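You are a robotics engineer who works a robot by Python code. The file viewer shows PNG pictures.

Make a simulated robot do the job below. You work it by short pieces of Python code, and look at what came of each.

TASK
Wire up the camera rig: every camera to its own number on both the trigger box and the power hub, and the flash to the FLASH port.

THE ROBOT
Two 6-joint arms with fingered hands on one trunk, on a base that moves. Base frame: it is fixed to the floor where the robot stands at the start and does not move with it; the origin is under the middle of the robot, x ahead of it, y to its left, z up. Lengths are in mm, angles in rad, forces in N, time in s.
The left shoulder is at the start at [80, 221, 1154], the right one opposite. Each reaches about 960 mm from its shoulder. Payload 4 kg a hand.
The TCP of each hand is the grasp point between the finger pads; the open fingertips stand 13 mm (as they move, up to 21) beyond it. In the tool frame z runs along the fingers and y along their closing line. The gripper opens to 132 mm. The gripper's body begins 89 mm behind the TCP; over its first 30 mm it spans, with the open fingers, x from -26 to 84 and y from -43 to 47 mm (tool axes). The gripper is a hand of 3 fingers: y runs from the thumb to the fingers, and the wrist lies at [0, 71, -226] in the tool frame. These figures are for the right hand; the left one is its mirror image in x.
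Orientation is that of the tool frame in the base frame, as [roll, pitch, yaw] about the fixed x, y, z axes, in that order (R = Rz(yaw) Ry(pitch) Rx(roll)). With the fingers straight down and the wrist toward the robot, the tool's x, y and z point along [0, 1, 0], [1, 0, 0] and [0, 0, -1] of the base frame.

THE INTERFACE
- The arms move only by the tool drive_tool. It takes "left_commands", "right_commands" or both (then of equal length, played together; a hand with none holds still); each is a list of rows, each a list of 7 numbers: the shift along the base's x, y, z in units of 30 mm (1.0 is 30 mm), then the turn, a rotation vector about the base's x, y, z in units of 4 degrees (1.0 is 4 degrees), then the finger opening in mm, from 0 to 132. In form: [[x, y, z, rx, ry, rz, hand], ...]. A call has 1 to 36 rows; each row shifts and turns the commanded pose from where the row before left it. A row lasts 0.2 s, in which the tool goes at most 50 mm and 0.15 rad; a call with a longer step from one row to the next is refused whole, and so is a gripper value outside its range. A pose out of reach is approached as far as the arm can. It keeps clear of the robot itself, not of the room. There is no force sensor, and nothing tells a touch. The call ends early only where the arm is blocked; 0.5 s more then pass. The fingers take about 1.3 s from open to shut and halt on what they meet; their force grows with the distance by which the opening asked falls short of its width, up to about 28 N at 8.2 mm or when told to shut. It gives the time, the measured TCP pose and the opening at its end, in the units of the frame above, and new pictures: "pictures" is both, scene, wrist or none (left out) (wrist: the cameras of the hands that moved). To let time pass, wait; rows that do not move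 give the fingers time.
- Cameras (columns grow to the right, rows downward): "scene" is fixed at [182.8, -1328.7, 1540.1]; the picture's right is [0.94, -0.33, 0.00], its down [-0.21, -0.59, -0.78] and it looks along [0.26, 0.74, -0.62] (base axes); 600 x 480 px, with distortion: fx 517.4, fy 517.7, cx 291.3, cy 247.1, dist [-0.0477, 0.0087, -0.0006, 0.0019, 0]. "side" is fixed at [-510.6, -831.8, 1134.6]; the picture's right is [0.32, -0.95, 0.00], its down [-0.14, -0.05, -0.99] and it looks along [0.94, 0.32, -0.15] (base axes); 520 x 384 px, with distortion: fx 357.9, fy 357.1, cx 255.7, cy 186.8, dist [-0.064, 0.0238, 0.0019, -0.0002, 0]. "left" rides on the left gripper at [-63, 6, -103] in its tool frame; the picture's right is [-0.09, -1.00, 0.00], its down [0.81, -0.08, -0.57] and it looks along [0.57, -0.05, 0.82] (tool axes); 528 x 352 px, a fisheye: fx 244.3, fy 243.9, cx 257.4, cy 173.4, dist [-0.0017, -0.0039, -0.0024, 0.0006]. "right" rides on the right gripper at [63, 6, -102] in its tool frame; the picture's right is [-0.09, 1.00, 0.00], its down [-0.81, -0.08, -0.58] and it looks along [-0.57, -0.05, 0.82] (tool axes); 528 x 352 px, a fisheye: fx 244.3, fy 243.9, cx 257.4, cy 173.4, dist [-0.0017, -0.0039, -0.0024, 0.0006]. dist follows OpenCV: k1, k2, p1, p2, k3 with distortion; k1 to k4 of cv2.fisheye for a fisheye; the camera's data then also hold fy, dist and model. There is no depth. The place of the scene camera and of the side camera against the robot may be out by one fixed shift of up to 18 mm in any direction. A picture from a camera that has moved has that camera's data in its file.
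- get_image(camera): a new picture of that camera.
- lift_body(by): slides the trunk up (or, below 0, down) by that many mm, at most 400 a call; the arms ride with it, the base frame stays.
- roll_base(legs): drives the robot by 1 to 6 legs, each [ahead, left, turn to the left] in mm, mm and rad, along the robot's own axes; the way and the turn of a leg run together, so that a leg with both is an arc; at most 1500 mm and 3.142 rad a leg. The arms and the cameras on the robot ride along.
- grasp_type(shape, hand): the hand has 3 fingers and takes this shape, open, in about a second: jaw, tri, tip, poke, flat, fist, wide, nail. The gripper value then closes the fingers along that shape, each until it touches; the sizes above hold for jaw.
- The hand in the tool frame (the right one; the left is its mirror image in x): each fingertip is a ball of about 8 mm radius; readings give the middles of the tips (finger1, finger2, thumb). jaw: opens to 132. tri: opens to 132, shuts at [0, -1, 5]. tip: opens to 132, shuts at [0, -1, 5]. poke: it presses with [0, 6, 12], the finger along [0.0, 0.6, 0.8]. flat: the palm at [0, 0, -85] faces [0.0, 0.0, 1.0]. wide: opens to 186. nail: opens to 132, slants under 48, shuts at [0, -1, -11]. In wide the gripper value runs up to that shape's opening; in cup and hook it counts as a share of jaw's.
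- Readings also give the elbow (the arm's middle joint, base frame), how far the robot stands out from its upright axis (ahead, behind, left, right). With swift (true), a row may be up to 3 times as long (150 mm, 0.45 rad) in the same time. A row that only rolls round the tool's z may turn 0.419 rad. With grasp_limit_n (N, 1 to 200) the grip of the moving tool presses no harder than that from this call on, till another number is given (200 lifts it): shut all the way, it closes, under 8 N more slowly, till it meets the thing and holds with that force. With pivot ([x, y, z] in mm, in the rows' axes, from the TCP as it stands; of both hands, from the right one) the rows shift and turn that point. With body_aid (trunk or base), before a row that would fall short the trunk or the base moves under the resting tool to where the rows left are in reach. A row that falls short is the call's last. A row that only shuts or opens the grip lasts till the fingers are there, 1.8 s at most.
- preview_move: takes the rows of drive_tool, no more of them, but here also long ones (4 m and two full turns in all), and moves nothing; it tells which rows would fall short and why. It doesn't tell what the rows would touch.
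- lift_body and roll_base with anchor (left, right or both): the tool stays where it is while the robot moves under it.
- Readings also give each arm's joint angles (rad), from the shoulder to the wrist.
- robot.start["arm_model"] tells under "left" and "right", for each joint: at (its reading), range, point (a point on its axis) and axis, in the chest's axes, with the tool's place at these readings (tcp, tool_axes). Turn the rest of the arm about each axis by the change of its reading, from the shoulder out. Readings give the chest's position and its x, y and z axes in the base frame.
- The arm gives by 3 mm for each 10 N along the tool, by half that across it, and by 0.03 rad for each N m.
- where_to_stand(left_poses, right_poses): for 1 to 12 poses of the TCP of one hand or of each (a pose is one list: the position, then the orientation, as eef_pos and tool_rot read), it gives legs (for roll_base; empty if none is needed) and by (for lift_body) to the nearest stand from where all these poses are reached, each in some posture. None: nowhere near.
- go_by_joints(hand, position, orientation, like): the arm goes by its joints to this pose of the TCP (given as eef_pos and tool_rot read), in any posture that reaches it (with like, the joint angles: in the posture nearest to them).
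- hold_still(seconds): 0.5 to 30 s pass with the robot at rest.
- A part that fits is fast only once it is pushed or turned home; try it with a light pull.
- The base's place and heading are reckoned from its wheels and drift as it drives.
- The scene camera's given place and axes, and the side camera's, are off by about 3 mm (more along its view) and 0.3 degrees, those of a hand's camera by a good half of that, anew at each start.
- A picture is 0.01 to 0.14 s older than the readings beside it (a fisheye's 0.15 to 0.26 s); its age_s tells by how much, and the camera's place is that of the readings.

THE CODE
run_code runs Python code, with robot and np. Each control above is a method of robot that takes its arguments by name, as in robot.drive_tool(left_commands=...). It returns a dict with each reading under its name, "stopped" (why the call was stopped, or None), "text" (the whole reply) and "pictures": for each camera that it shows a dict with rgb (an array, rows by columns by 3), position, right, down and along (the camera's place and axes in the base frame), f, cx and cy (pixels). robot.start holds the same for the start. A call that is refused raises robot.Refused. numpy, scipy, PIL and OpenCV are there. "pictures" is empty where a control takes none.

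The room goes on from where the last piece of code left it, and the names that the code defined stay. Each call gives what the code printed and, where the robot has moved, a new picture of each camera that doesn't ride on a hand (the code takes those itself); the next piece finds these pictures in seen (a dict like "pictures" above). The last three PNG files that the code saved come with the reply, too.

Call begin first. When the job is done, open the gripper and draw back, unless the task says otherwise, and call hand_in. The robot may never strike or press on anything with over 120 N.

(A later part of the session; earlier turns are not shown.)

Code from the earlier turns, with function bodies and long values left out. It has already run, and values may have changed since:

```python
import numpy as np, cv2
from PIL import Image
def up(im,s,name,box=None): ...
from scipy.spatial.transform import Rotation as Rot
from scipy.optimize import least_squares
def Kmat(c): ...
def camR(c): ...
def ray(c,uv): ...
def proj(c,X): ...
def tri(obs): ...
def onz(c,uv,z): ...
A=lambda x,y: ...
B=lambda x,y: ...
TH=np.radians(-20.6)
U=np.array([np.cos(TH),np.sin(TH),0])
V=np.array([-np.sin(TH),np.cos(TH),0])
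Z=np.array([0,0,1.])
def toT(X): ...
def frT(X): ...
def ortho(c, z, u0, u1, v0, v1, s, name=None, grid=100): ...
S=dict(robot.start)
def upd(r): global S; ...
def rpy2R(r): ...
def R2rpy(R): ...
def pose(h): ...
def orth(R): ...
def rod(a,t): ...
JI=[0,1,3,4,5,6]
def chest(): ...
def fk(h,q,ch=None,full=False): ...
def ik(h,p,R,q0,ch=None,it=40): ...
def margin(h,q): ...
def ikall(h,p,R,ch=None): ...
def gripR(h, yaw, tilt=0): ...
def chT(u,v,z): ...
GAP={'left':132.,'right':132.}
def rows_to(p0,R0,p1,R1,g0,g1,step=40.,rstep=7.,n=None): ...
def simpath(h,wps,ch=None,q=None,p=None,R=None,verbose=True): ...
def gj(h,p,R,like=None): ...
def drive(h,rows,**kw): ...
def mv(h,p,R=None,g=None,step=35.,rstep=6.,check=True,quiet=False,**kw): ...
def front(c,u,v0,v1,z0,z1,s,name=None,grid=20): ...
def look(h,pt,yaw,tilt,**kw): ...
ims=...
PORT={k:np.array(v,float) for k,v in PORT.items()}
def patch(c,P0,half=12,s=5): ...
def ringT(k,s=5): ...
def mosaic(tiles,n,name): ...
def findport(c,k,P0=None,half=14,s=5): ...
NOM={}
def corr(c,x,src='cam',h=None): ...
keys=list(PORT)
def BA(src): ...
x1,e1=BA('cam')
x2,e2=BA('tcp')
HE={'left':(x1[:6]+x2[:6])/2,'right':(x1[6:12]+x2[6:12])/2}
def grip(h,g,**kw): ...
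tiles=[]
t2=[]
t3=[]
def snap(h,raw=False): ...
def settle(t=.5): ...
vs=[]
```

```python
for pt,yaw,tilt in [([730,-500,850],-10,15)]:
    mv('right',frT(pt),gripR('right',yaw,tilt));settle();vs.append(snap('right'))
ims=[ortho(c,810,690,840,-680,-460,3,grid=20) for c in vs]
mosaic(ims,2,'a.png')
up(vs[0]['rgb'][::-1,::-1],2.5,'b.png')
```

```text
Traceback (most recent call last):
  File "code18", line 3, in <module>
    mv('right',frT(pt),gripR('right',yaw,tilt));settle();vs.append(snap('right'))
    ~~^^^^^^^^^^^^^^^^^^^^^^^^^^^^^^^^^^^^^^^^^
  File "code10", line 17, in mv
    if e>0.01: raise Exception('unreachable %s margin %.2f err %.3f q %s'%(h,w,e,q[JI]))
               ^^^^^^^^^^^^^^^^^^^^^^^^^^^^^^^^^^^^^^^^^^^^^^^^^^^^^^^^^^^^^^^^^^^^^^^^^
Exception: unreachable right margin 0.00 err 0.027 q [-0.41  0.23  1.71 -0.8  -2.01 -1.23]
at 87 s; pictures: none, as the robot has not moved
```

```python
def best(h,pt,yaw,tilt,ch,q0=[0,.4,0,1.5,-.6,-1.5,-1.9]):
    q,e=ik(h,frT(pt),gripR(h,yaw,tilt),q0,ch)
    return (margin(h,q) if e<2e-3 else -1),q
for zc in(1300,1350,1400,1450):
    print('zc',zc)
    for name,u,z,yaw,tilt in[('low',895,830,0,15),('lowpre',820,860,0,15),('high',895,933,0,15),('highpre',820,950,0,15),('p750/0',750,812,0,15),('p750/70',750,812,70,15),('p600/110',600,812,110,15),('p850/90',860,812,90,15)]:
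        print('%9s'%name,' '.join('%5.2f'%best('right',[u,v,z],yaw,tilt,chT(190,0,zc))[0] for v in range(-500,301,100)))
```

```text
zc 1300
      low  0.72  0.58  0.46  0.36  0.29  0.28 -1.00 -1.00 -1.00
   lowpre  0.56  0.43  0.30  0.19  0.10  0.05  0.06 -1.00 -1.00
     high  0.51  0.37  0.26  0.17  0.10  0.08  0.15 -1.00 -1.00
  highpre  0.37  0.25  0.13  0.03 -1.00 -1.00 -1.00  0.02 -1.00
   p750/0  0.62  0.49  0.35  0.21  0.09  0.02  0.00  0.11 -1.00
  p750/70 -1.00 -1.00  0.04  0.28  0.52  0.72  0.70  0.72  0.81
 p600/110 -1.00 -1.00 -1.00 -1.00 -1.00  0.07  0.31  0.48  0.62
  p850/90 -1.00 -1.00 -1.00 -1.00  0.06  0.26  0.45  0.65 -1.00
zc 1350
      low  0.85  0.69  0.56  0.46  0.39  0.41 -1.00 -1.00 -1.00
   lowpre  0.67  0.54  0.41  0.29  0.19  0.14  0.17 -1.00 -1.00
     high  0.61  0.47  0.35  0.26  0.19  0.17  0.29 -1.00 -1.00
  highpre  0.47  0.35  0.23  0.12  0.03 -1.00 -1.00  0.17 -1.00
   p750/0  0.74  0.61  0.46  0.32  0.19  0.12  0.11 -1.00 -1.00
  p750/70 -1.00 -1.00  0.01  0.28  0.55  0.78  0.82  0.84  0.59
 p600/110 -1.00 -1.00 -1.00 -1.00 -1.00  0.05  0.31  0.50  0.66
  p850/90 -1.00 -1.00 -1.00 -1.00  0.04  0.26  0.47  0.52 -1.00
zc 1400
      low  0.65  0.81  0.68  0.58  0.52 -1.00 -1.00 -1.00 -1.00
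   lowpre  0.79  0.65  0.51  0.39  0.30  0.25  0.31 -1.00 -1.00
     high  0.72  0.57  0.45  0.35  0.28  0.27 -1.00 -1.00 -1.00
  highpre  0.58  0.45  0.32  0.21  0.12  0.06  0.08 -1.00 -1.00
   p750/0  0.87  0.72  0.57  0.42  0.30  0.23  0.24 -1.00 -1.00
  p750/70 -1.00 -1.00 -1.00  0.28  0.58  0.84  0.95  0.96 -1.00
 p600/110 -1.00 -1.00 -1.00 -1.00 -1.00  0.03  0.32  0.53  0.72
  p850/90 -1.00 -1.00 -1.00 -1.00  0.01  0.26  0.51 -1.00 -1.00
zc 1450
      low -1.00  0.60  0.70  0.63 -1.00 -1.00 -1.00 -1.00 -1.00
   lowpre  0.92  0.76  0.62  0.50  0.41  0.37 -1.00 -1.00 -1.00
     high  0.84  0.68  0.56  0.45  0.39  0.40 -1.00 -1.00 -1.00
  highpre  0.70  0.56  0.43  0.31  0.21  0.16  0.19 -1.00 -1.00
   p750/0  0.99  0.84  0.68  0.53  0.41  0.35  0.43 -1.00 -1.00
  p750/70 -1.00 -1.00 -1.00  0.29  0.63  0.92  1.08  0.71 -1.00
 p600/110 -1.00 -1.00 -1.00 -1.00 -1.00 -1.00  0.33  0.57  0.79
  p850/90 -1.00 -1.00 -1.00 -1.00 -1.00  0.26  0.34 -1.00 -1.00
at 87 s; pictures: none, as the robot has not moved
```

```python
r=upd(robot.lift_body(by=63))
for pt,yaw,tilt in [([730,-500,850],-10,15)]:
    mv('right',frT(pt),gripR('right',yaw,tilt));settle();vs.append(snap('right'))
ims=[ortho(c,810,690,840,-680,-460,3,grid=20) for c in vs]
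mosaic(ims,2,'a.png')
up(vs[0]['rgb'][::-1,::-1],2.5,'b.png')
```

```text
right at [ 730.44 -499.76  852.  ] err [0.44 0.24 2.  ] [-0.46 -0.28 -0.04] gap 131.8 t 89.6
at 90 s; pictures: scene, side, a.png, b.png
```

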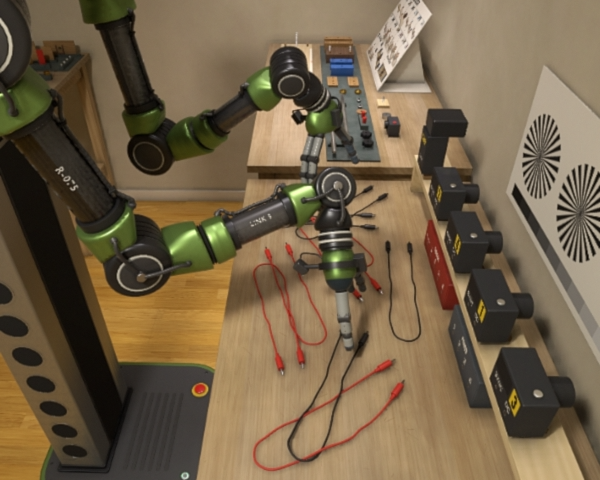

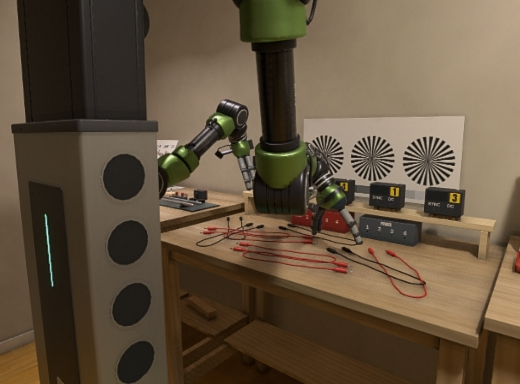

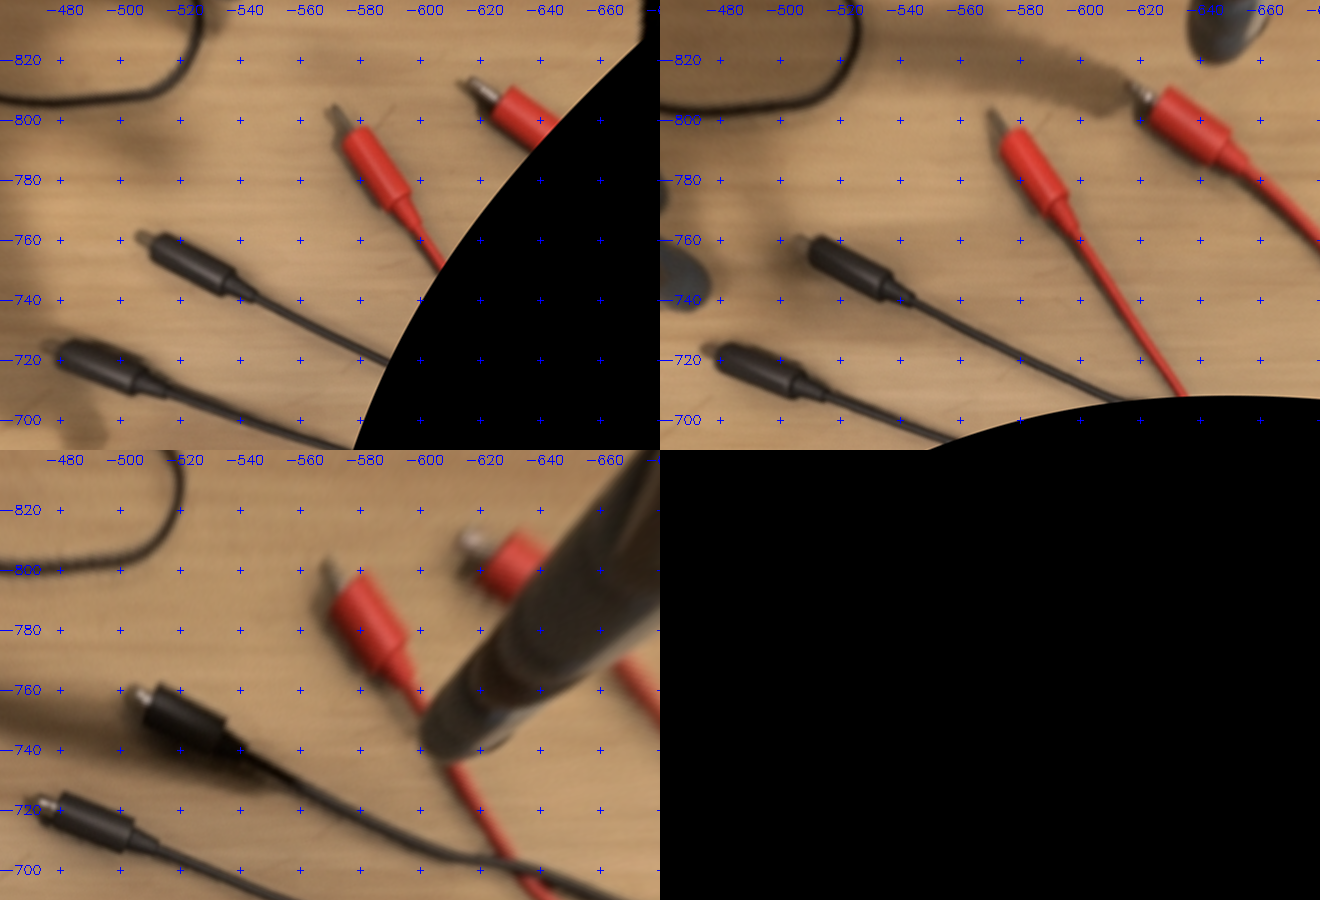

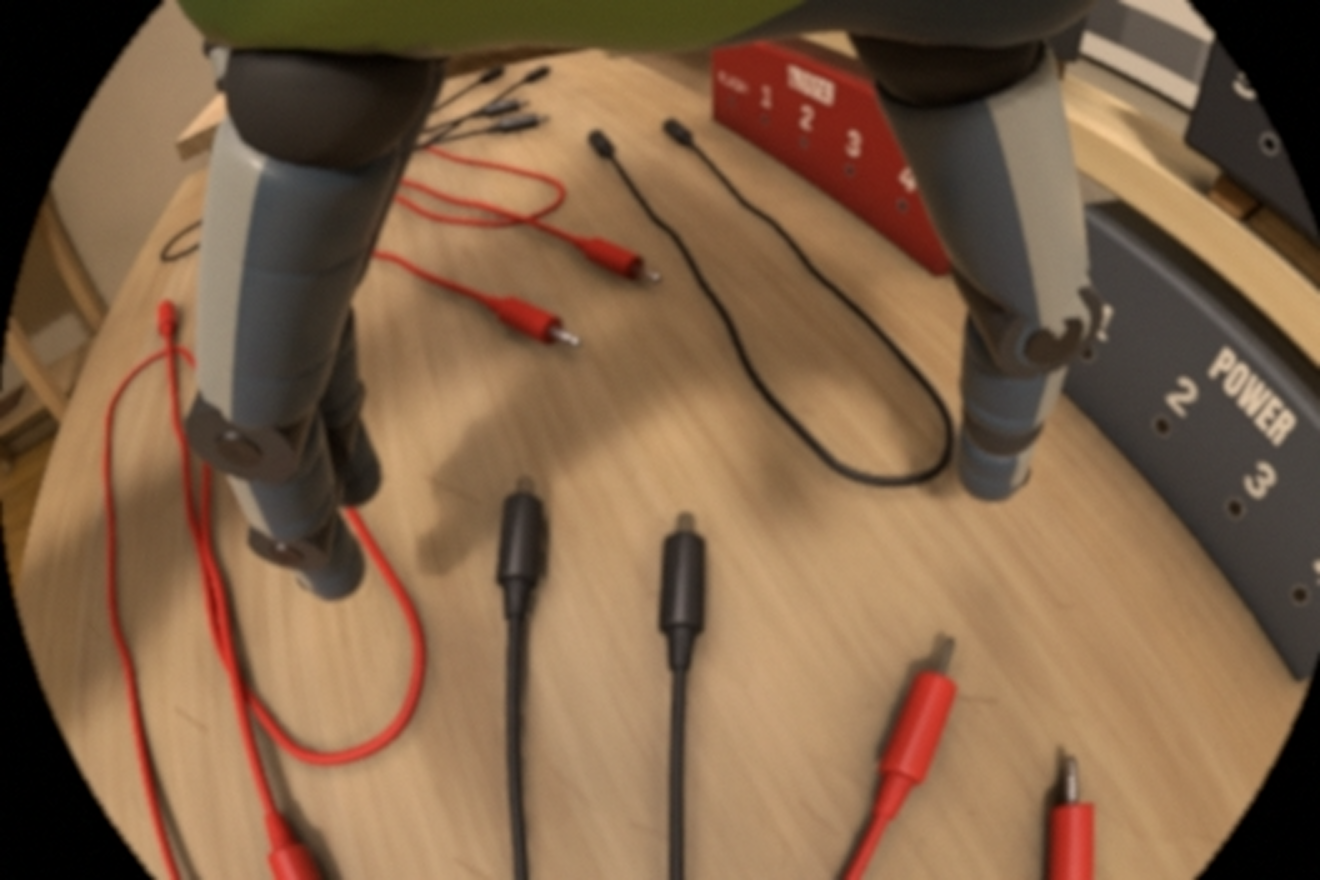

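```python
mv('right',frT([760,-520,860]),gripR('right',0,10),g=20)
mv('left',frT([760,-370,920]),gripR('left',-90,45));settle()
c=snap('left')
def toolview(c,h,y=0,x0=-100,x1=110,z0=-260,z1=40,s=3,pr=None):
    p,R=pose(h) if pr is None else pr
    zs=z0+np.arange(int((z1-z0)*s))/s; xs=x0+np.arange(int((x1-x0)*s))/s
    zz,xx=np.meshgrid(zs,xs,indexing='ij')
    X=p+np.stack([xx.ravel(),np.full(xx.size,y),zz.ravel()],1)@R.T
    uv=proj(c,X).reshape(zz.shape+(2,)).astype(np.float32)
    im=cv2.remap(c['rgb'],uv[...,0],uv[...,1],cv2.INTER_CUBIC)
    for z in np.arange(np.ceil(z0/20)*20,z1,20):
        cv2.putText(im,str(int(z)),(2,int((z-z0)*s)+4),0,.4,(0,255,255),1)
        for x in np.arange(np.ceil(x0/20)*20,x1,20): cv2.drawMarker(im,(int((x-x0)*s),int((z-z0)*s)),(0,255,255),cv2.MARKER_CROSS,5,1)
    for x in np.arange(np.ceil(x0/20)*20,x1,20): cv2.putText(im,str(int(x)),(int((x-x0)*s)-10,im.shape[0]-4),0,.4,(0,255,255),1)
    return im
Image.fromarray(np.hstack([toolview(c,'right'),toolview(snap('scene'),'right')])).save('a.png')
up(c['rgb'][::-1,::-1],2.5,'b.png')
```

```text
right at [ 759.82 -521.08  861.  ] err [-0.18 -1.08  1.  ] [ 0.35  0.02 -0.35] gap 73.4 t 91.2
left at [ 760.99 -369.58  921.9 ] err [0.99 0.42 1.9 ] [0.22 0.37 0.05] gap 131.9 t 93.7
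at 94 s; pictures: scene, side, a.png, b.png
```

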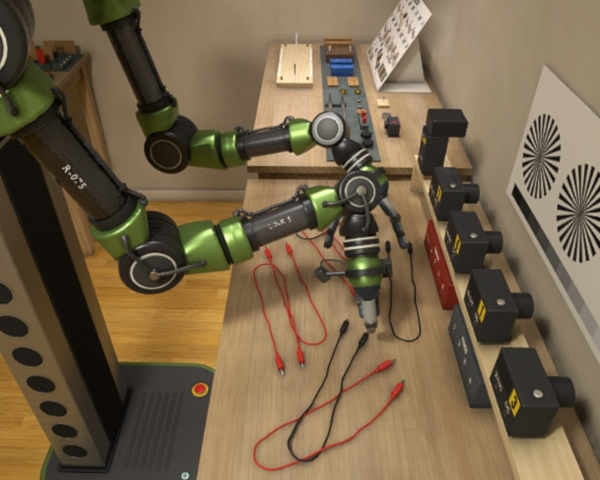

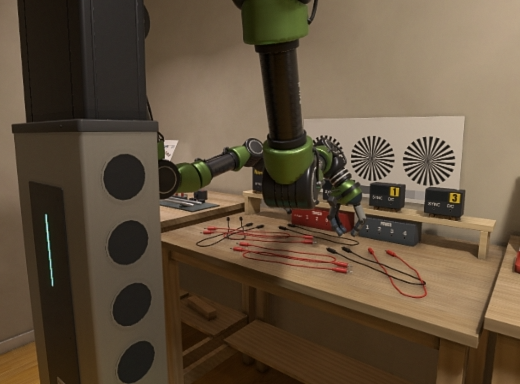

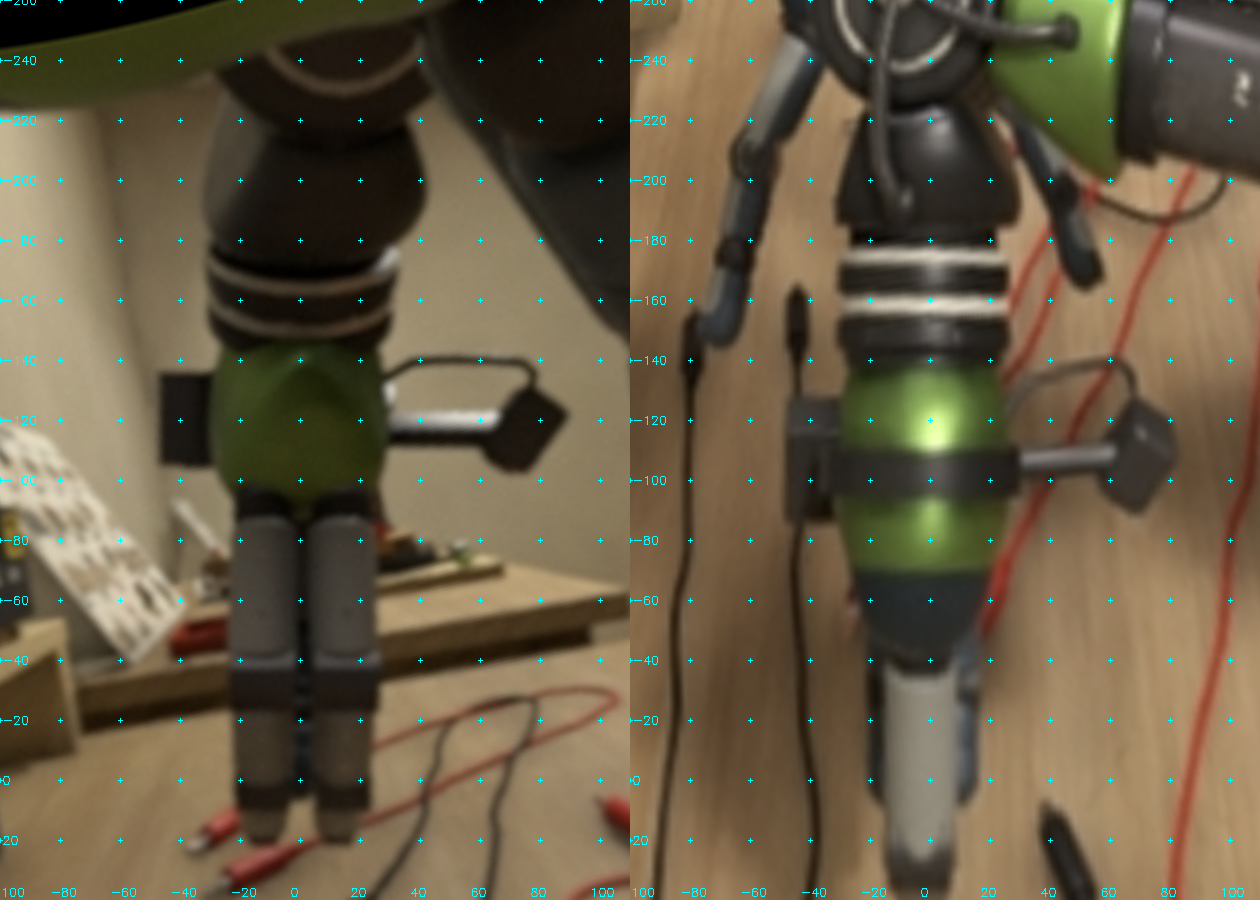

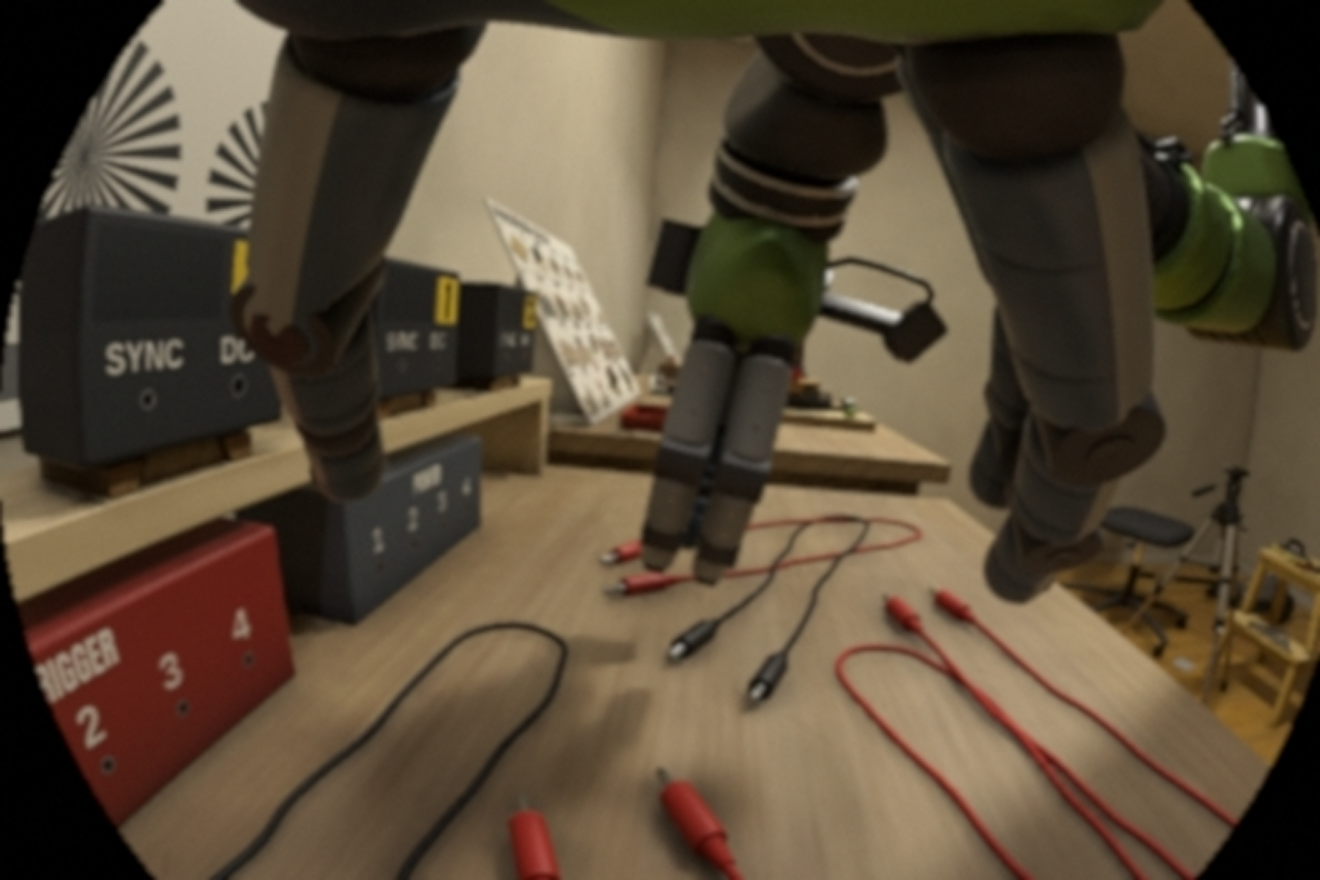

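```python
mv('left',frT([700,-200,950]),gripR('left',-45,15))
DIM={'k':dict(rb=5.5,Lb=26.,r1=3.6,r2=2.6,Lr=10.,rp=2.75,Lp=10.),'r':dict(rb=5.5,Lb=26.,r1=3.6,r2=2.6,Lr=10.,rp=1.75,Lp=14.)}
ANG=np.linspace(0,2*np.pi,24,endpoint=False)
def circ(F,d,s,r):
    a=np.cross(d,[.1,.2,1.]);a/=np.linalg.norm(a);b=np.cross(d,a)
    return F+d*s+r*(np.outer(np.cos(ANG),a)+np.outer(np.sin(ANG),b))
def hulls(c,F,d,D):
    segs=[(0,D['rb'],-D['Lb'],D['rb']),(-D['Lb'],D['r1'],-D['Lb']-D['Lr'],D['r2']),(0,D['rp'],D['Lp'],D['rp'])]
    return [cv2.convexHull(proj(c,np.r_[circ(F,d,s0,r0),circ(F,d,s1,r1)]).astype(np.float32))[:,0] for s0,r0,s1,r1 in segs]
def sdf(hl,px):
    # signed distance (outside positive) to a convex polygon
    e=np.roll(hl,-1,0)-hl;L=np.linalg.norm(e,axis=1);ok=L>1e-4;e=e[ok]/L[ok,None];p=hl[ok]
    n=np.c_[e[:,1],-e[:,0]]
    if ((hl.mean(0)-p)*n).sum(1).mean()>0: n=-n
    return (px@n.T-(p*n).sum(1)).max(1)
def fgmap(c,col):
    im=c['rgb'].astype(np.float32)
    if col=='r': return (im[...,0]-im[...,1])/(im.sum(2)/3+15)
    return -np.log(im[...,0]+10)
def dirT(yaw,pitch=0):
    y,p=np.radians([yaw,pitch]); return (U*np.cos(y)+V*np.sin(y))*np.cos(p)+Z*np.sin(p)
def overlay(c,F,d,D,s=8,half=40,extra=None,ctr=None,gain=1.,flip=True):
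    u0,v0=np.round(proj(c,F-d*10 if ctr is None else ctr)).astype(int)-half
    im=cv2.copyMakeBorder(c['rgb'],200,200,200,200,cv2.BORDER_CONSTANT)[v0+200:v0+200+2*half,u0+200:u0+200+2*half]
    im=cv2.resize(im,None,fx=s,fy=s,interpolation=cv2.INTER_CUBIC)
    if gain!=1: im=(255*(im/255.)**(1/gain)).astype(np.uint8)
    if F is not None:
      for hl in hulls(c,F,d,D):
        cv2.polylines(im,[np.round(((hl-[u0,v0]+.5)*s-.5)*8).astype(np.int32)],True,(0,255,0),1,cv2.LINE_AA,3)
    for X in (extra or []):
        q=(proj(c,X)-[u0,v0]+.5)*s-.5; cv2.drawMarker(im,(int(round(q[0])),int(round(q[1]))),(0,255,255),cv2.MARKER_CROSS,12,1)
    return np.ascontiguousarray(im[::-1,::-1]) if flip and 'h' in c else im
def plugres(c,F,d,D,px,val,w=None):
    hb,hr,hp=hulls(c,F,d,D)
    sb=np.minimum(sdf(hb,px),sdf(hr,px))
    m=1/(1+np.exp(np.clip(sb/.6,-30,30)))
    A=np.c_[m,np.ones(len(m))]
    co=np.linalg.lstsq(A,val,rcond=None)[0]
    return (A@co-val)/val.std()
def roi(c,F,d,D,mar=5):
    hb,hr,hp=hulls(c,F,d,D)
    al=np.r_[hb,hr];lo=np.maximum(al.min(0).astype(int)-mar-1,0);hi=np.minimum(al.max(0).astype(int)+mar+2,[528,352])
    xx,yy=np.meshgrid(np.arange(lo[0],hi[0]),np.arange(lo[1],hi[1]));px=np.c_[xx.ravel(),yy.ravel()]
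    ok=(np.minimum(sdf(hb,px),sdf(hr,px))<mar)
    return px[ok]
def fitplug(cs,col,x0,dims=False,fixz=False):
    D0=DIM[col];x=np.array(list(x0)+([D0[k] for k in('rb','Lb','r1','r2','Lr')] if dims else []),float)
    def unpack(x):
        D=dict(D0)
        if dims: D.update(zip(('rb','Lb','r1','r2','Lr'),x[5:]))
        return frT(x[:3]),dirT(x[3],x[4]),D
    for mar in(9,5,4):
        F,d,D=unpack(x);pxs=[roi(c,F,d,D,mar) for c in cs];vals=[fgmap(c,col)[p[:,1],p[:,0]] for c,p in zip(cs,pxs)]
        def res(x):
            F,d,D=unpack(x)
            return np.concatenate([plugres(c,F,d,D,p,v) for c,p,v in zip(cs,pxs,vals)]+[[(x[4]-x0[4])*(3 if fixz else .1),(x[2]-x0[2])*(10 if fixz else .01)]])
        s=least_squares(res,x,diff_step=None,x_scale=1,max_nfev=25,jac=lambda x:np.stack([(res(x+np.eye(len(x))[i]*.1)-res(x-np.eye(len(x))[i]*.1))/.2 for i in range(len(x))],1));x=s.x
    return x,unpack(x),np.sqrt(np.mean(s.fun**2))
tiles=[]
for col,x0 in[('r',[793,-576,809,30,0]),('k',[758,-511,809,62,0]),('k',[723,-480,809,70,0])]:
    x,(F,d,D),e=fitplug(vs,col,x0,dims=True);print(col,x,e)
    tiles+=[overlay(c,F,d,D,s=5,half=45) for c in vs]
mosaic(tiles,3,'a.png')
```

```text
left at [ 701.08 -201.09  949.7 ] err [ 1.08 -1.09 -0.3 ] [-0.29 -0.23 -0.09] gap 131.9 t 96.5
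r [ 795.69 -577.99  806.29   34.25    0.48    5.74   25.64    3.88    0.97   24.37] 0.32557941796312695
k [ 760.07 -508.36  799.76   62.23   -5.4     5.9    27.29    4.25    0.75   26.4 ] 0.5188851527279508
k [ 722.72 -478.78  805.03   68.88    1.47    6.23   25.71    4.28    1.34   25.16] 0.4494237078683789
at 97 s; pictures: scene, side, a.png
```

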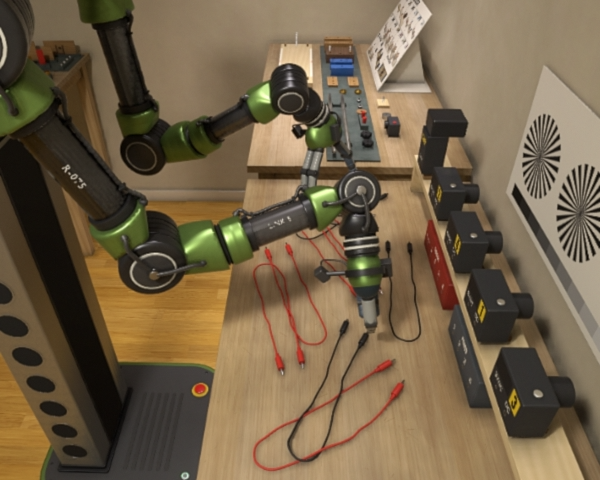

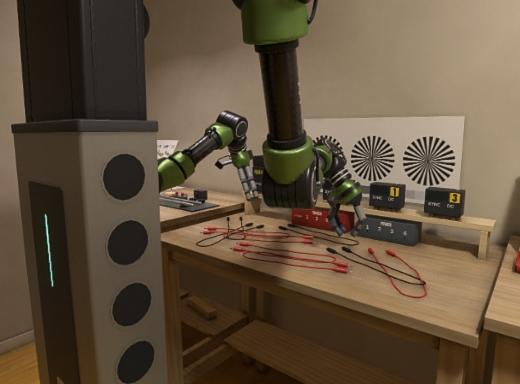

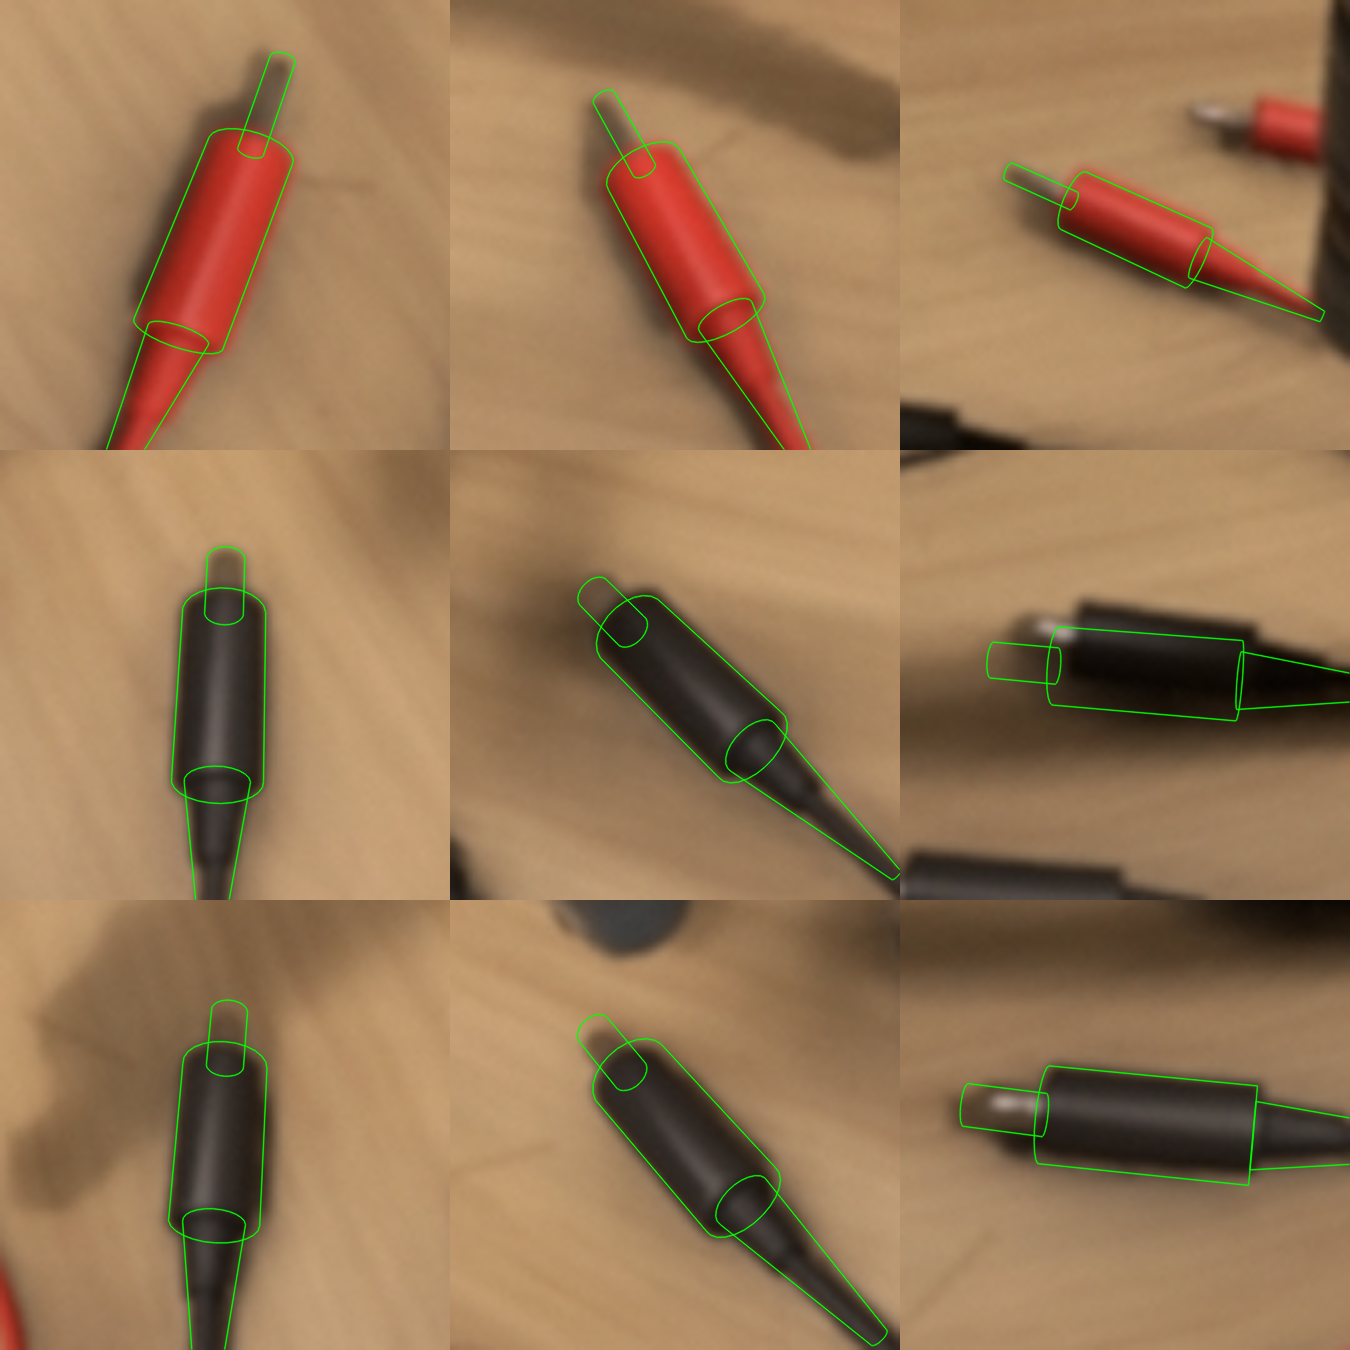

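```python
DIM={'k':dict(rb=5.75,Lb=25.5,r1=3.8,r2=2.6,Lr=10.,rp=2.75,Lp=9.5),'r':dict(rb=5.75,Lb=25.5,r1=3.8,r2=2.6,Lr=10.,rp=1.75,Lp=14.)}
ZAX=806.;ZT=800.3
def graspR(h,yaw,tilt,roll=0):
    return Rot.from_rotvec(dirT(yaw)*np.radians(roll)*(1 if h=='right' else -1)).as_matrix()@gripR(h,yaw,tilt)
TIPS=np.array([[12,14,5.3],[-12,14,5.3],[0,-15,4.2]])
def graspP(h,F,yaw,R,s=-21,clear=0):
    # TCP so that the tips' middle is over the plug axis at s, the lowest ball `clear` above the table
    d=dirT(yaw);mid=R@np.array([0,-.5,4.75])
    p=F+d*s-mid; p[2]=ZT+8+clear-(TIPS@R.T)[:,2].min()
    return p
def mvc(h,p,R=None,tol=.9,n=2,**kw):
    # move, then trim the rest error
    if R is None: R=pose(h)[1]
    r=mv(h,p,R,**kw)
    return r
h='right';F=frT([758,-510,ZAX]);yaw=62.
R=graspR(h,yaw,10,6)
mv(h,graspP(h,F,yaw,R,clear=30),R,g=26);settle()
c=snap(h)
x,(F,d,D),e=fitplug([c],'k',[758,-510,ZAX,62,0],fixz=True);print(x,e,S['right_fingertips'])
Image.fromarray(overlay(c,F,d,D,s=5,half=90)).save('a.png')
```

```text
right at [ 746.99 -529.    844.  ] err [-0.76  0.26 -0.1 ] [ 0.1  -0.1   0.09] gap 24.5 t 99.3
[ 758.22 -511.52  806.04   62.21    0.25] 0.38441226984415994 [[11.8, 20.6, 4.2], [-12.4, 21.1, 5.3], [0.5, -22.6, 3.6]]
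at 100 s; pictures: scene, side, a.png
```

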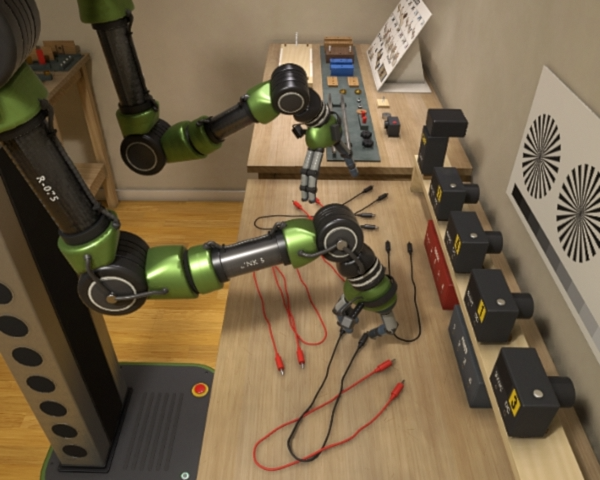

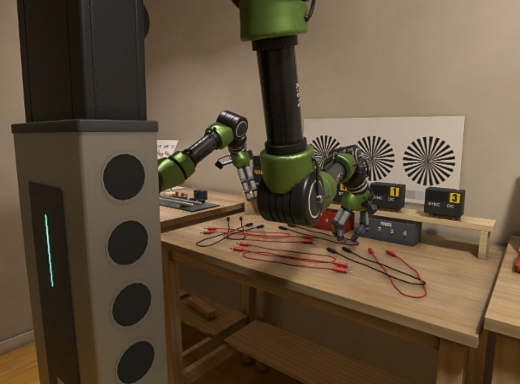

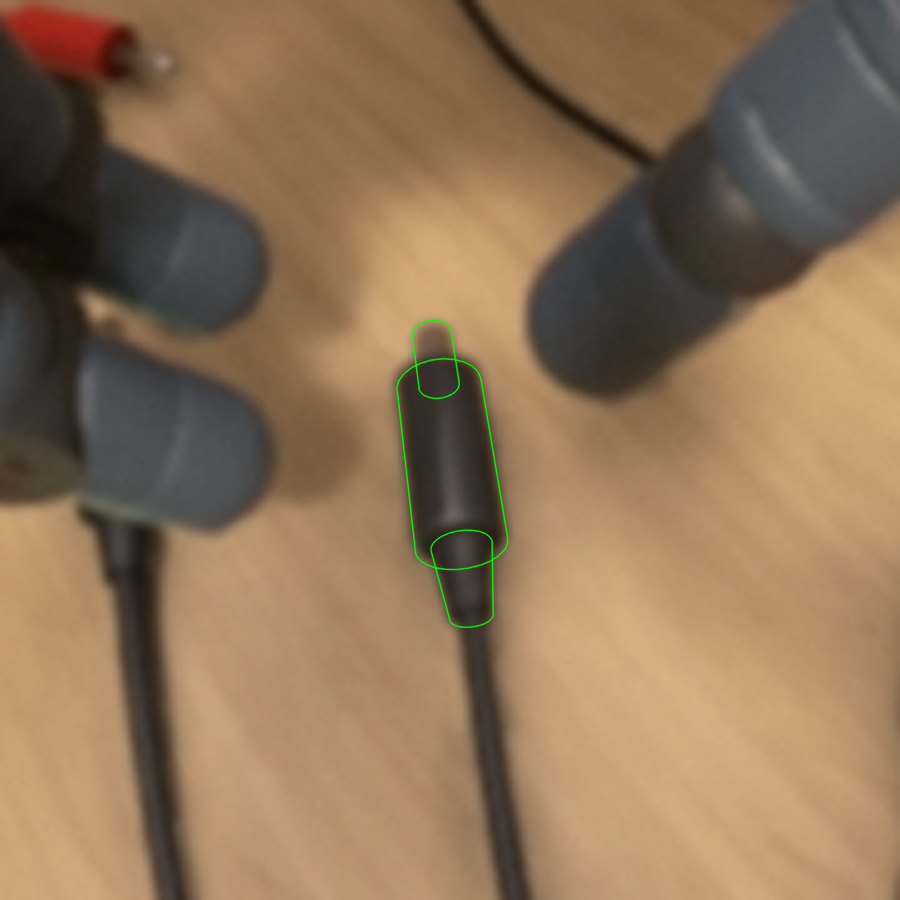

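```python
yaw=x[3];R=graspR(h,yaw,10,6)
grip(h,22)
for cl_ in(10,2,-1):
    mv(h,graspP(h,F,yaw,R,clear=cl_),R,step=10);print(S['right_fingertips'])
settle();c=snap(h)
Image.fromarray(overlay(c,F,d,D,s=5,half=90)).save('a.png')
```

```text
right at [ 748.01 -531.72  824.3 ] err [-0.03 -0.89  0.2 ] [-0.06 -0.08 -0.14] gap 21.1 t 101.4
[[11.7, 18.6, 5.4], [-12.5, 18.6, 5.6], [0.2, -19.5, 4.0]]
right at [ 748.41 -530.5   817.1 ] err [0.37 0.33 1.  ] [-0.1  -0.12  0.42] gap 21.1 t 102.1
[[11.7, 18.6, 5.4], [-12.5, 18.6, 5.6], [0.2, -19.5, 4.0]]
right at [ 749.19 -530.31  815.6 ] err [1.15 0.52 2.5 ] [ 0.13 -0.22 -0.02] gap 21.4 t 102.9
[[11.7, 18.6, 5.4], [-12.5, 18.6, 5.6], [-0.1, -18.6, 3.2]]
at 103 s; pictures: scene, side, a.png
```

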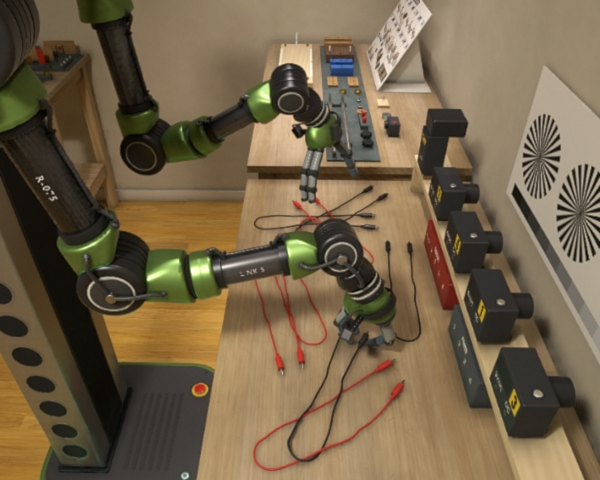

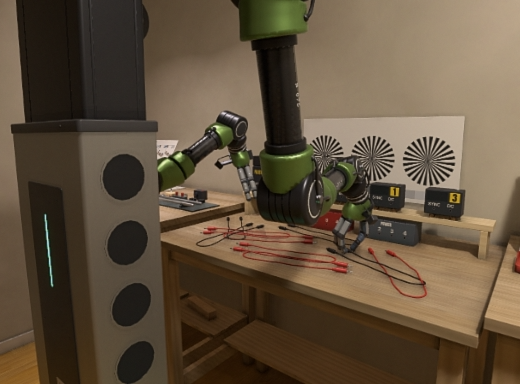

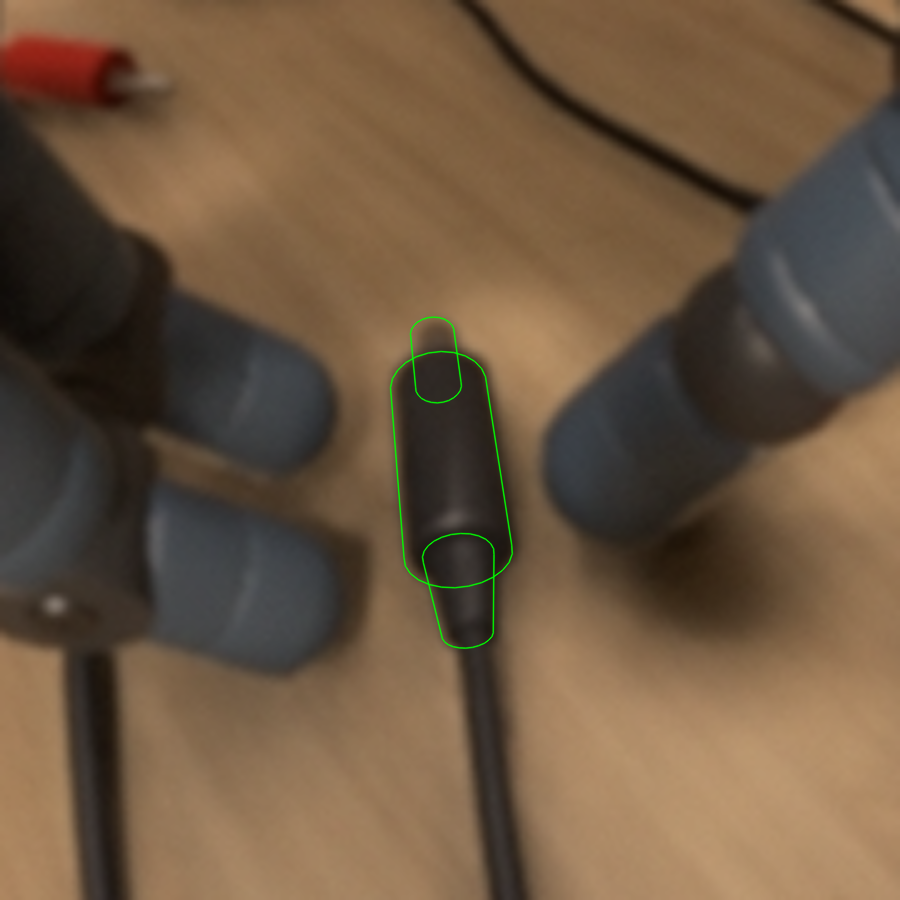

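```python
grip(h,0,grasp_limit_n=7);print(S['right_finger_gap'],S['right_fingertips'],toT(pose(h)[0]))
settle();c1=snap(h);print(S['right_finger_gap'],S['right_fingertips'])
p,R=pose(h)
mv(h,p+Z*24,R,step=8);print(S['right_fingertips'])
settle();c2=snap(h)
ctr=lambda c:c['tcp']+c['R'][:,2]*5
Image.fromarray(np.hstack([overlay(c,None,d,D,s=5,half=70,ctr=ctr(c)) for c in(c1,c2)])).save('a.png')
```

```text
5.5 [[11.7, 9.4, 5.4], [-12.3, 8.8, 5.2], [0.0, -12.2, 3.1]] [ 749.31 -530.05  815.2 ]
4.9 [[11.7, 9.4, 5.4], [-12.3, 8.8, 5.2], [0.0, -12.2, 3.1]]
right at [ 746.89 -529.04  835.1 ] err [-2.38  0.92 -4.1 ] [ 0.07  0.36 -0.07] gap 0.2 t 106.5
[[12.6, 4.2, 5.0], [-11.0, 5.1, 4.7], [0.1, -5.7, 3.7]]
at 107 s; pictures: scene, side, a.png
```

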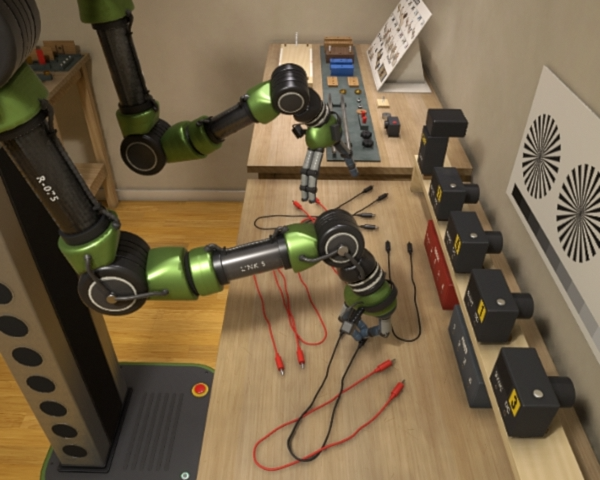

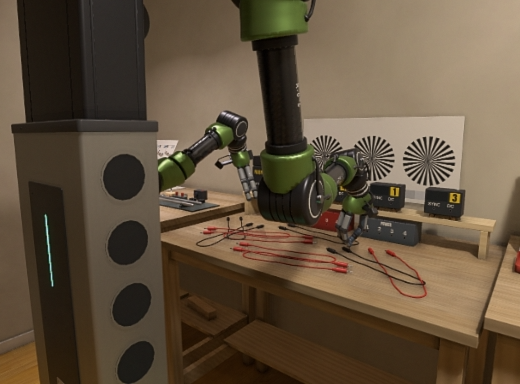

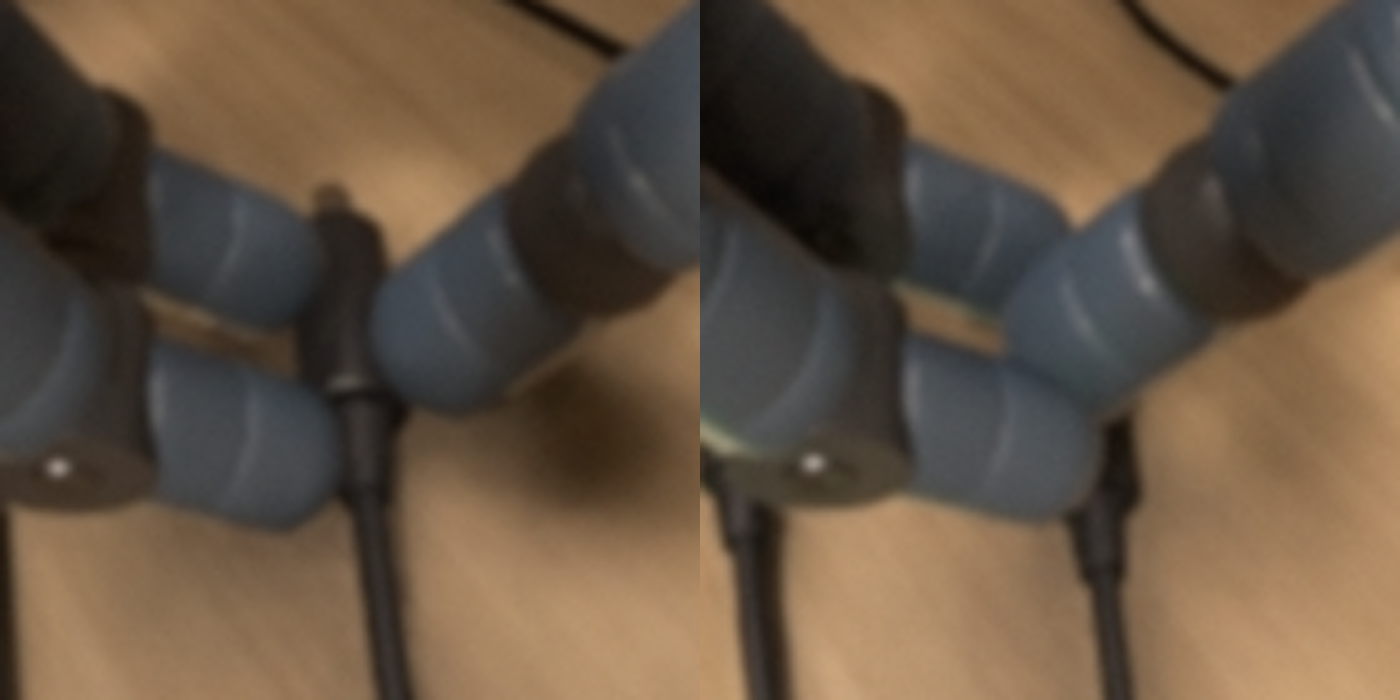

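```python
CMD={k:pose(k) for k in('left','right')}
def sync(h,a=1.):
    p,R=pose(h);p0,R0=CMD[h]
    CMD[h]=(p0+a*(p-p0),Rot.from_rotvec(a*Rot.from_matrix(R@R0.T).as_rotvec()).as_matrix()@R0)
def mv(h,p,R=None,g=None,step=35.,rstep=6.,check=True,quiet=False,free=True,n=None,**kw):
    p0,R0=CMD[h]
    if R is None: R=R0
    p=np.array(p,float)
    if check:
        q,w,e=simpath(h,[(p,R)],verbose=False)
        if e>0.01: raise Exception('unreachable %s margin %.2f err %.3f q %s'%(h,w,e,q[JI]))
    if g is not None: GAP[h]=float(g)
    r=drive(h,rows_to(p0,R0,p,R,None,GAP[h],step,rstep,n),**kw)
    CMD[h]=(p,R)
    p1,R1=pose(h)
    if not quiet: print(h,'at',toT(p1),'err',toT(p1-p),toT(np.degrees(Rot.from_matrix(R1@R.T).as_rotvec())),'gap',S[h+'_finger_gap'],'t',S['time_s'])
    if r['stopped']: sync(h); raise Exception('stopped: '+str(r['stopped']))
    if free: sync(h,.3)
    return r
def lift(by):
    r=upd(robot.lift_body(by=by));sync('left');sync('right');return r
def roll(a,l,t=0):
    r=upd(robot.roll_base(legs=[[float(a),float(l),float(t)]]));sync('left');sync('right');print('base',r['stopped'],toT(S['robot x, y, heading'][:2]+[0])[:2],np.degrees(S['robot x, y, heading'][2]-TH));return r
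mv('right',frT([750,-470,900]),gripR('right',80,10),g=12)
mv('left',frT([770,-350,910]),gripR('left',-100,45))
def toolview2(c,h,x=0,y0=-90,y1=90,z0=-100,z1=30,s=4,pr=None):
    p,R=pose(h) if pr is None else pr
    zs=z0+np.arange(int((z1-z0)*s))/s; ys=y0+np.arange(int((y1-y0)*s))/s
    zz,yy=np.meshgrid(zs,ys,indexing='ij')
    X=p+np.stack([np.full(yy.size,x),yy.ravel(),zz.ravel()],1)@R.T
    uv=proj(c,X).reshape(zz.shape+(2,)).astype(np.float32)
    im=cv2.remap(c['rgb'],uv[...,0],uv[...,1],cv2.INTER_CUBIC)
    im=(255*(im/255.)**.7).astype(np.uint8)
    for z in np.arange(np.ceil(z0/20)*20,z1,20):
        cv2.putText(im,str(int(z)),(2,int((z-z0)*s)+4),0,.4,(0,255,255),1)
        for y in np.arange(np.ceil(y0/20)*20,y1,20): cv2.drawMarker(im,(int((y-y0)*s),int((z-z0)*s)),(0,255,255),cv2.MARKER_CROSS,5,1)
    for y in np.arange(np.ceil(y0/20)*20,y1,20): cv2.putText(im,str(int(y)),(int((y-y0)*s)-10,im.shape[0]-4),0,.4,(0,255,255),1)
    return im
tiles=[]
for sh in('jaw','nail'):
    if sh!='jaw': upd(robot.grasp_type(shape=sh,hand='right'))
    for g in(26,10):
        grip('right',g,grasp_limit_n=200);settle();print(sh,S['right_finger_gap'],S['right_fingertips'])
        tiles.append(toolview2(snap('left'),'right',-6))
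mosaic(tiles,2,'a.png')
```

```text
right at [ 748.61 -471.35  898.8 ] err [-1.39 -1.35 -1.2 ] [-0.2  -0.29  0.05] gap 11.4 t 108.4
Traceback (most recent call last):
  File "code26", line 26, in <module>
    mv('left',frT([770,-350,910]),gripR('left',-100,45))
    ~~^^^^^^^^^^^^^^^^^^^^^^^^^^^^^^^^^^^^^^^^^^^^^^^^^^
  File "code26", line 12, in mv
    if e>0.01: raise Exception('unreachable %s margin %.2f err %.3f q %s'%(h,w,e,q[JI]))
               ^^^^^^^^^^^^^^^^^^^^^^^^^^^^^^^^^^^^^^^^^^^^^^^^^^^^^^^^^^^^^^^^^^^^^^^^^
Exception: unreachable left margin 0.00 err 0.088 q [-0.04  0.22  1.55  0.77 -1.11 -3.  ]
at 108 s; pictures: scene, side
```

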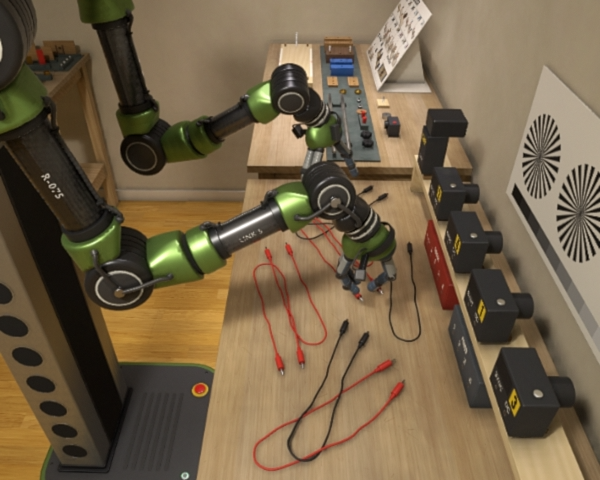

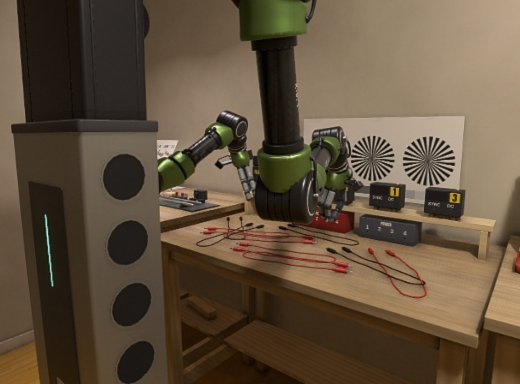

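```python
mv('left',frT([750,-380,885]),gripR('left',-90,45))
def toolview2(c,h,x=0,y0=-90,y1=90,z0=-100,z1=30,s=4,pr=None):
    p,R=pose(h) if pr is None else pr
    zs=z0+np.arange(int((z1-z0)*s))/s; ys=y0+np.arange(int((y1-y0)*s))/s
    zz,yy=np.meshgrid(zs,ys,indexing='ij')
    X=p+np.stack([np.full(yy.size,x),yy.ravel(),zz.ravel()],1)@R.T
    uv=proj(c,X).reshape(zz.shape+(2,)).astype(np.float32)
    im=cv2.remap(c['rgb'],uv[...,0],uv[...,1],cv2.INTER_CUBIC)
    im=(255*(im/255.)**.7).astype(np.uint8)
    for z in np.arange(np.ceil(z0/20)*20,z1,20):
        cv2.putText(im,str(int(z)),(2,int((z-z0)*s)+4),0,.4,(0,255,255),1)
        for y in np.arange(np.ceil(y0/20)*20,y1,20): cv2.drawMarker(im,(int((y-y0)*s),int((z-z0)*s)),(0,255,255),cv2.MARKER_CROSS,5,1)
    for y in np.arange(np.ceil(y0/20)*20,y1,20): cv2.putText(im,str(int(y)),(int((y-y0)*s)-10,im.shape[0]-4),0,.4,(0,255,255),1)
    return im
tiles=[]
for sh in('jaw','nail'):
    if sh!='jaw': upd(robot.grasp_type(shape=sh,hand='right'))
    for g in(26,10):
        grip('right',g,grasp_limit_n=200);settle();print(sh,S['right_finger_gap'],S['right_fingertips'])
        tiles.append(toolview2(snap('left'),'right',-6))
mosaic(tiles,2,'a.png')
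```

```text
left at [ 749.94 -380.25  885.5 ] err [-0.06 -0.25  0.5 ] [ 0.31  0.23 -0.09] gap 131.9 t 110.8
jaw 25.2 [[11.8, 20.8, 5.2], [-12.2, 21.1, 6.4], [-0.1, -22.2, 3.7]]
jaw 9.5 [[12.2, 13.1, 4.2], [-11.5, 12.7, 4.7], [-0.9, -14.4, 3.8]]
nail 25.6 [[12.0, 20.5, -10.1], [-11.9, 22.1, -9.8], [-0.1, -22.1, -12.7]]
nail 10.1 [[11.4, 12.8, -10.6], [-11.9, 12.4, -11.3], [0.9, -15.2, -11.1]]
at 119 s; pictures: scene, side, a.png
```

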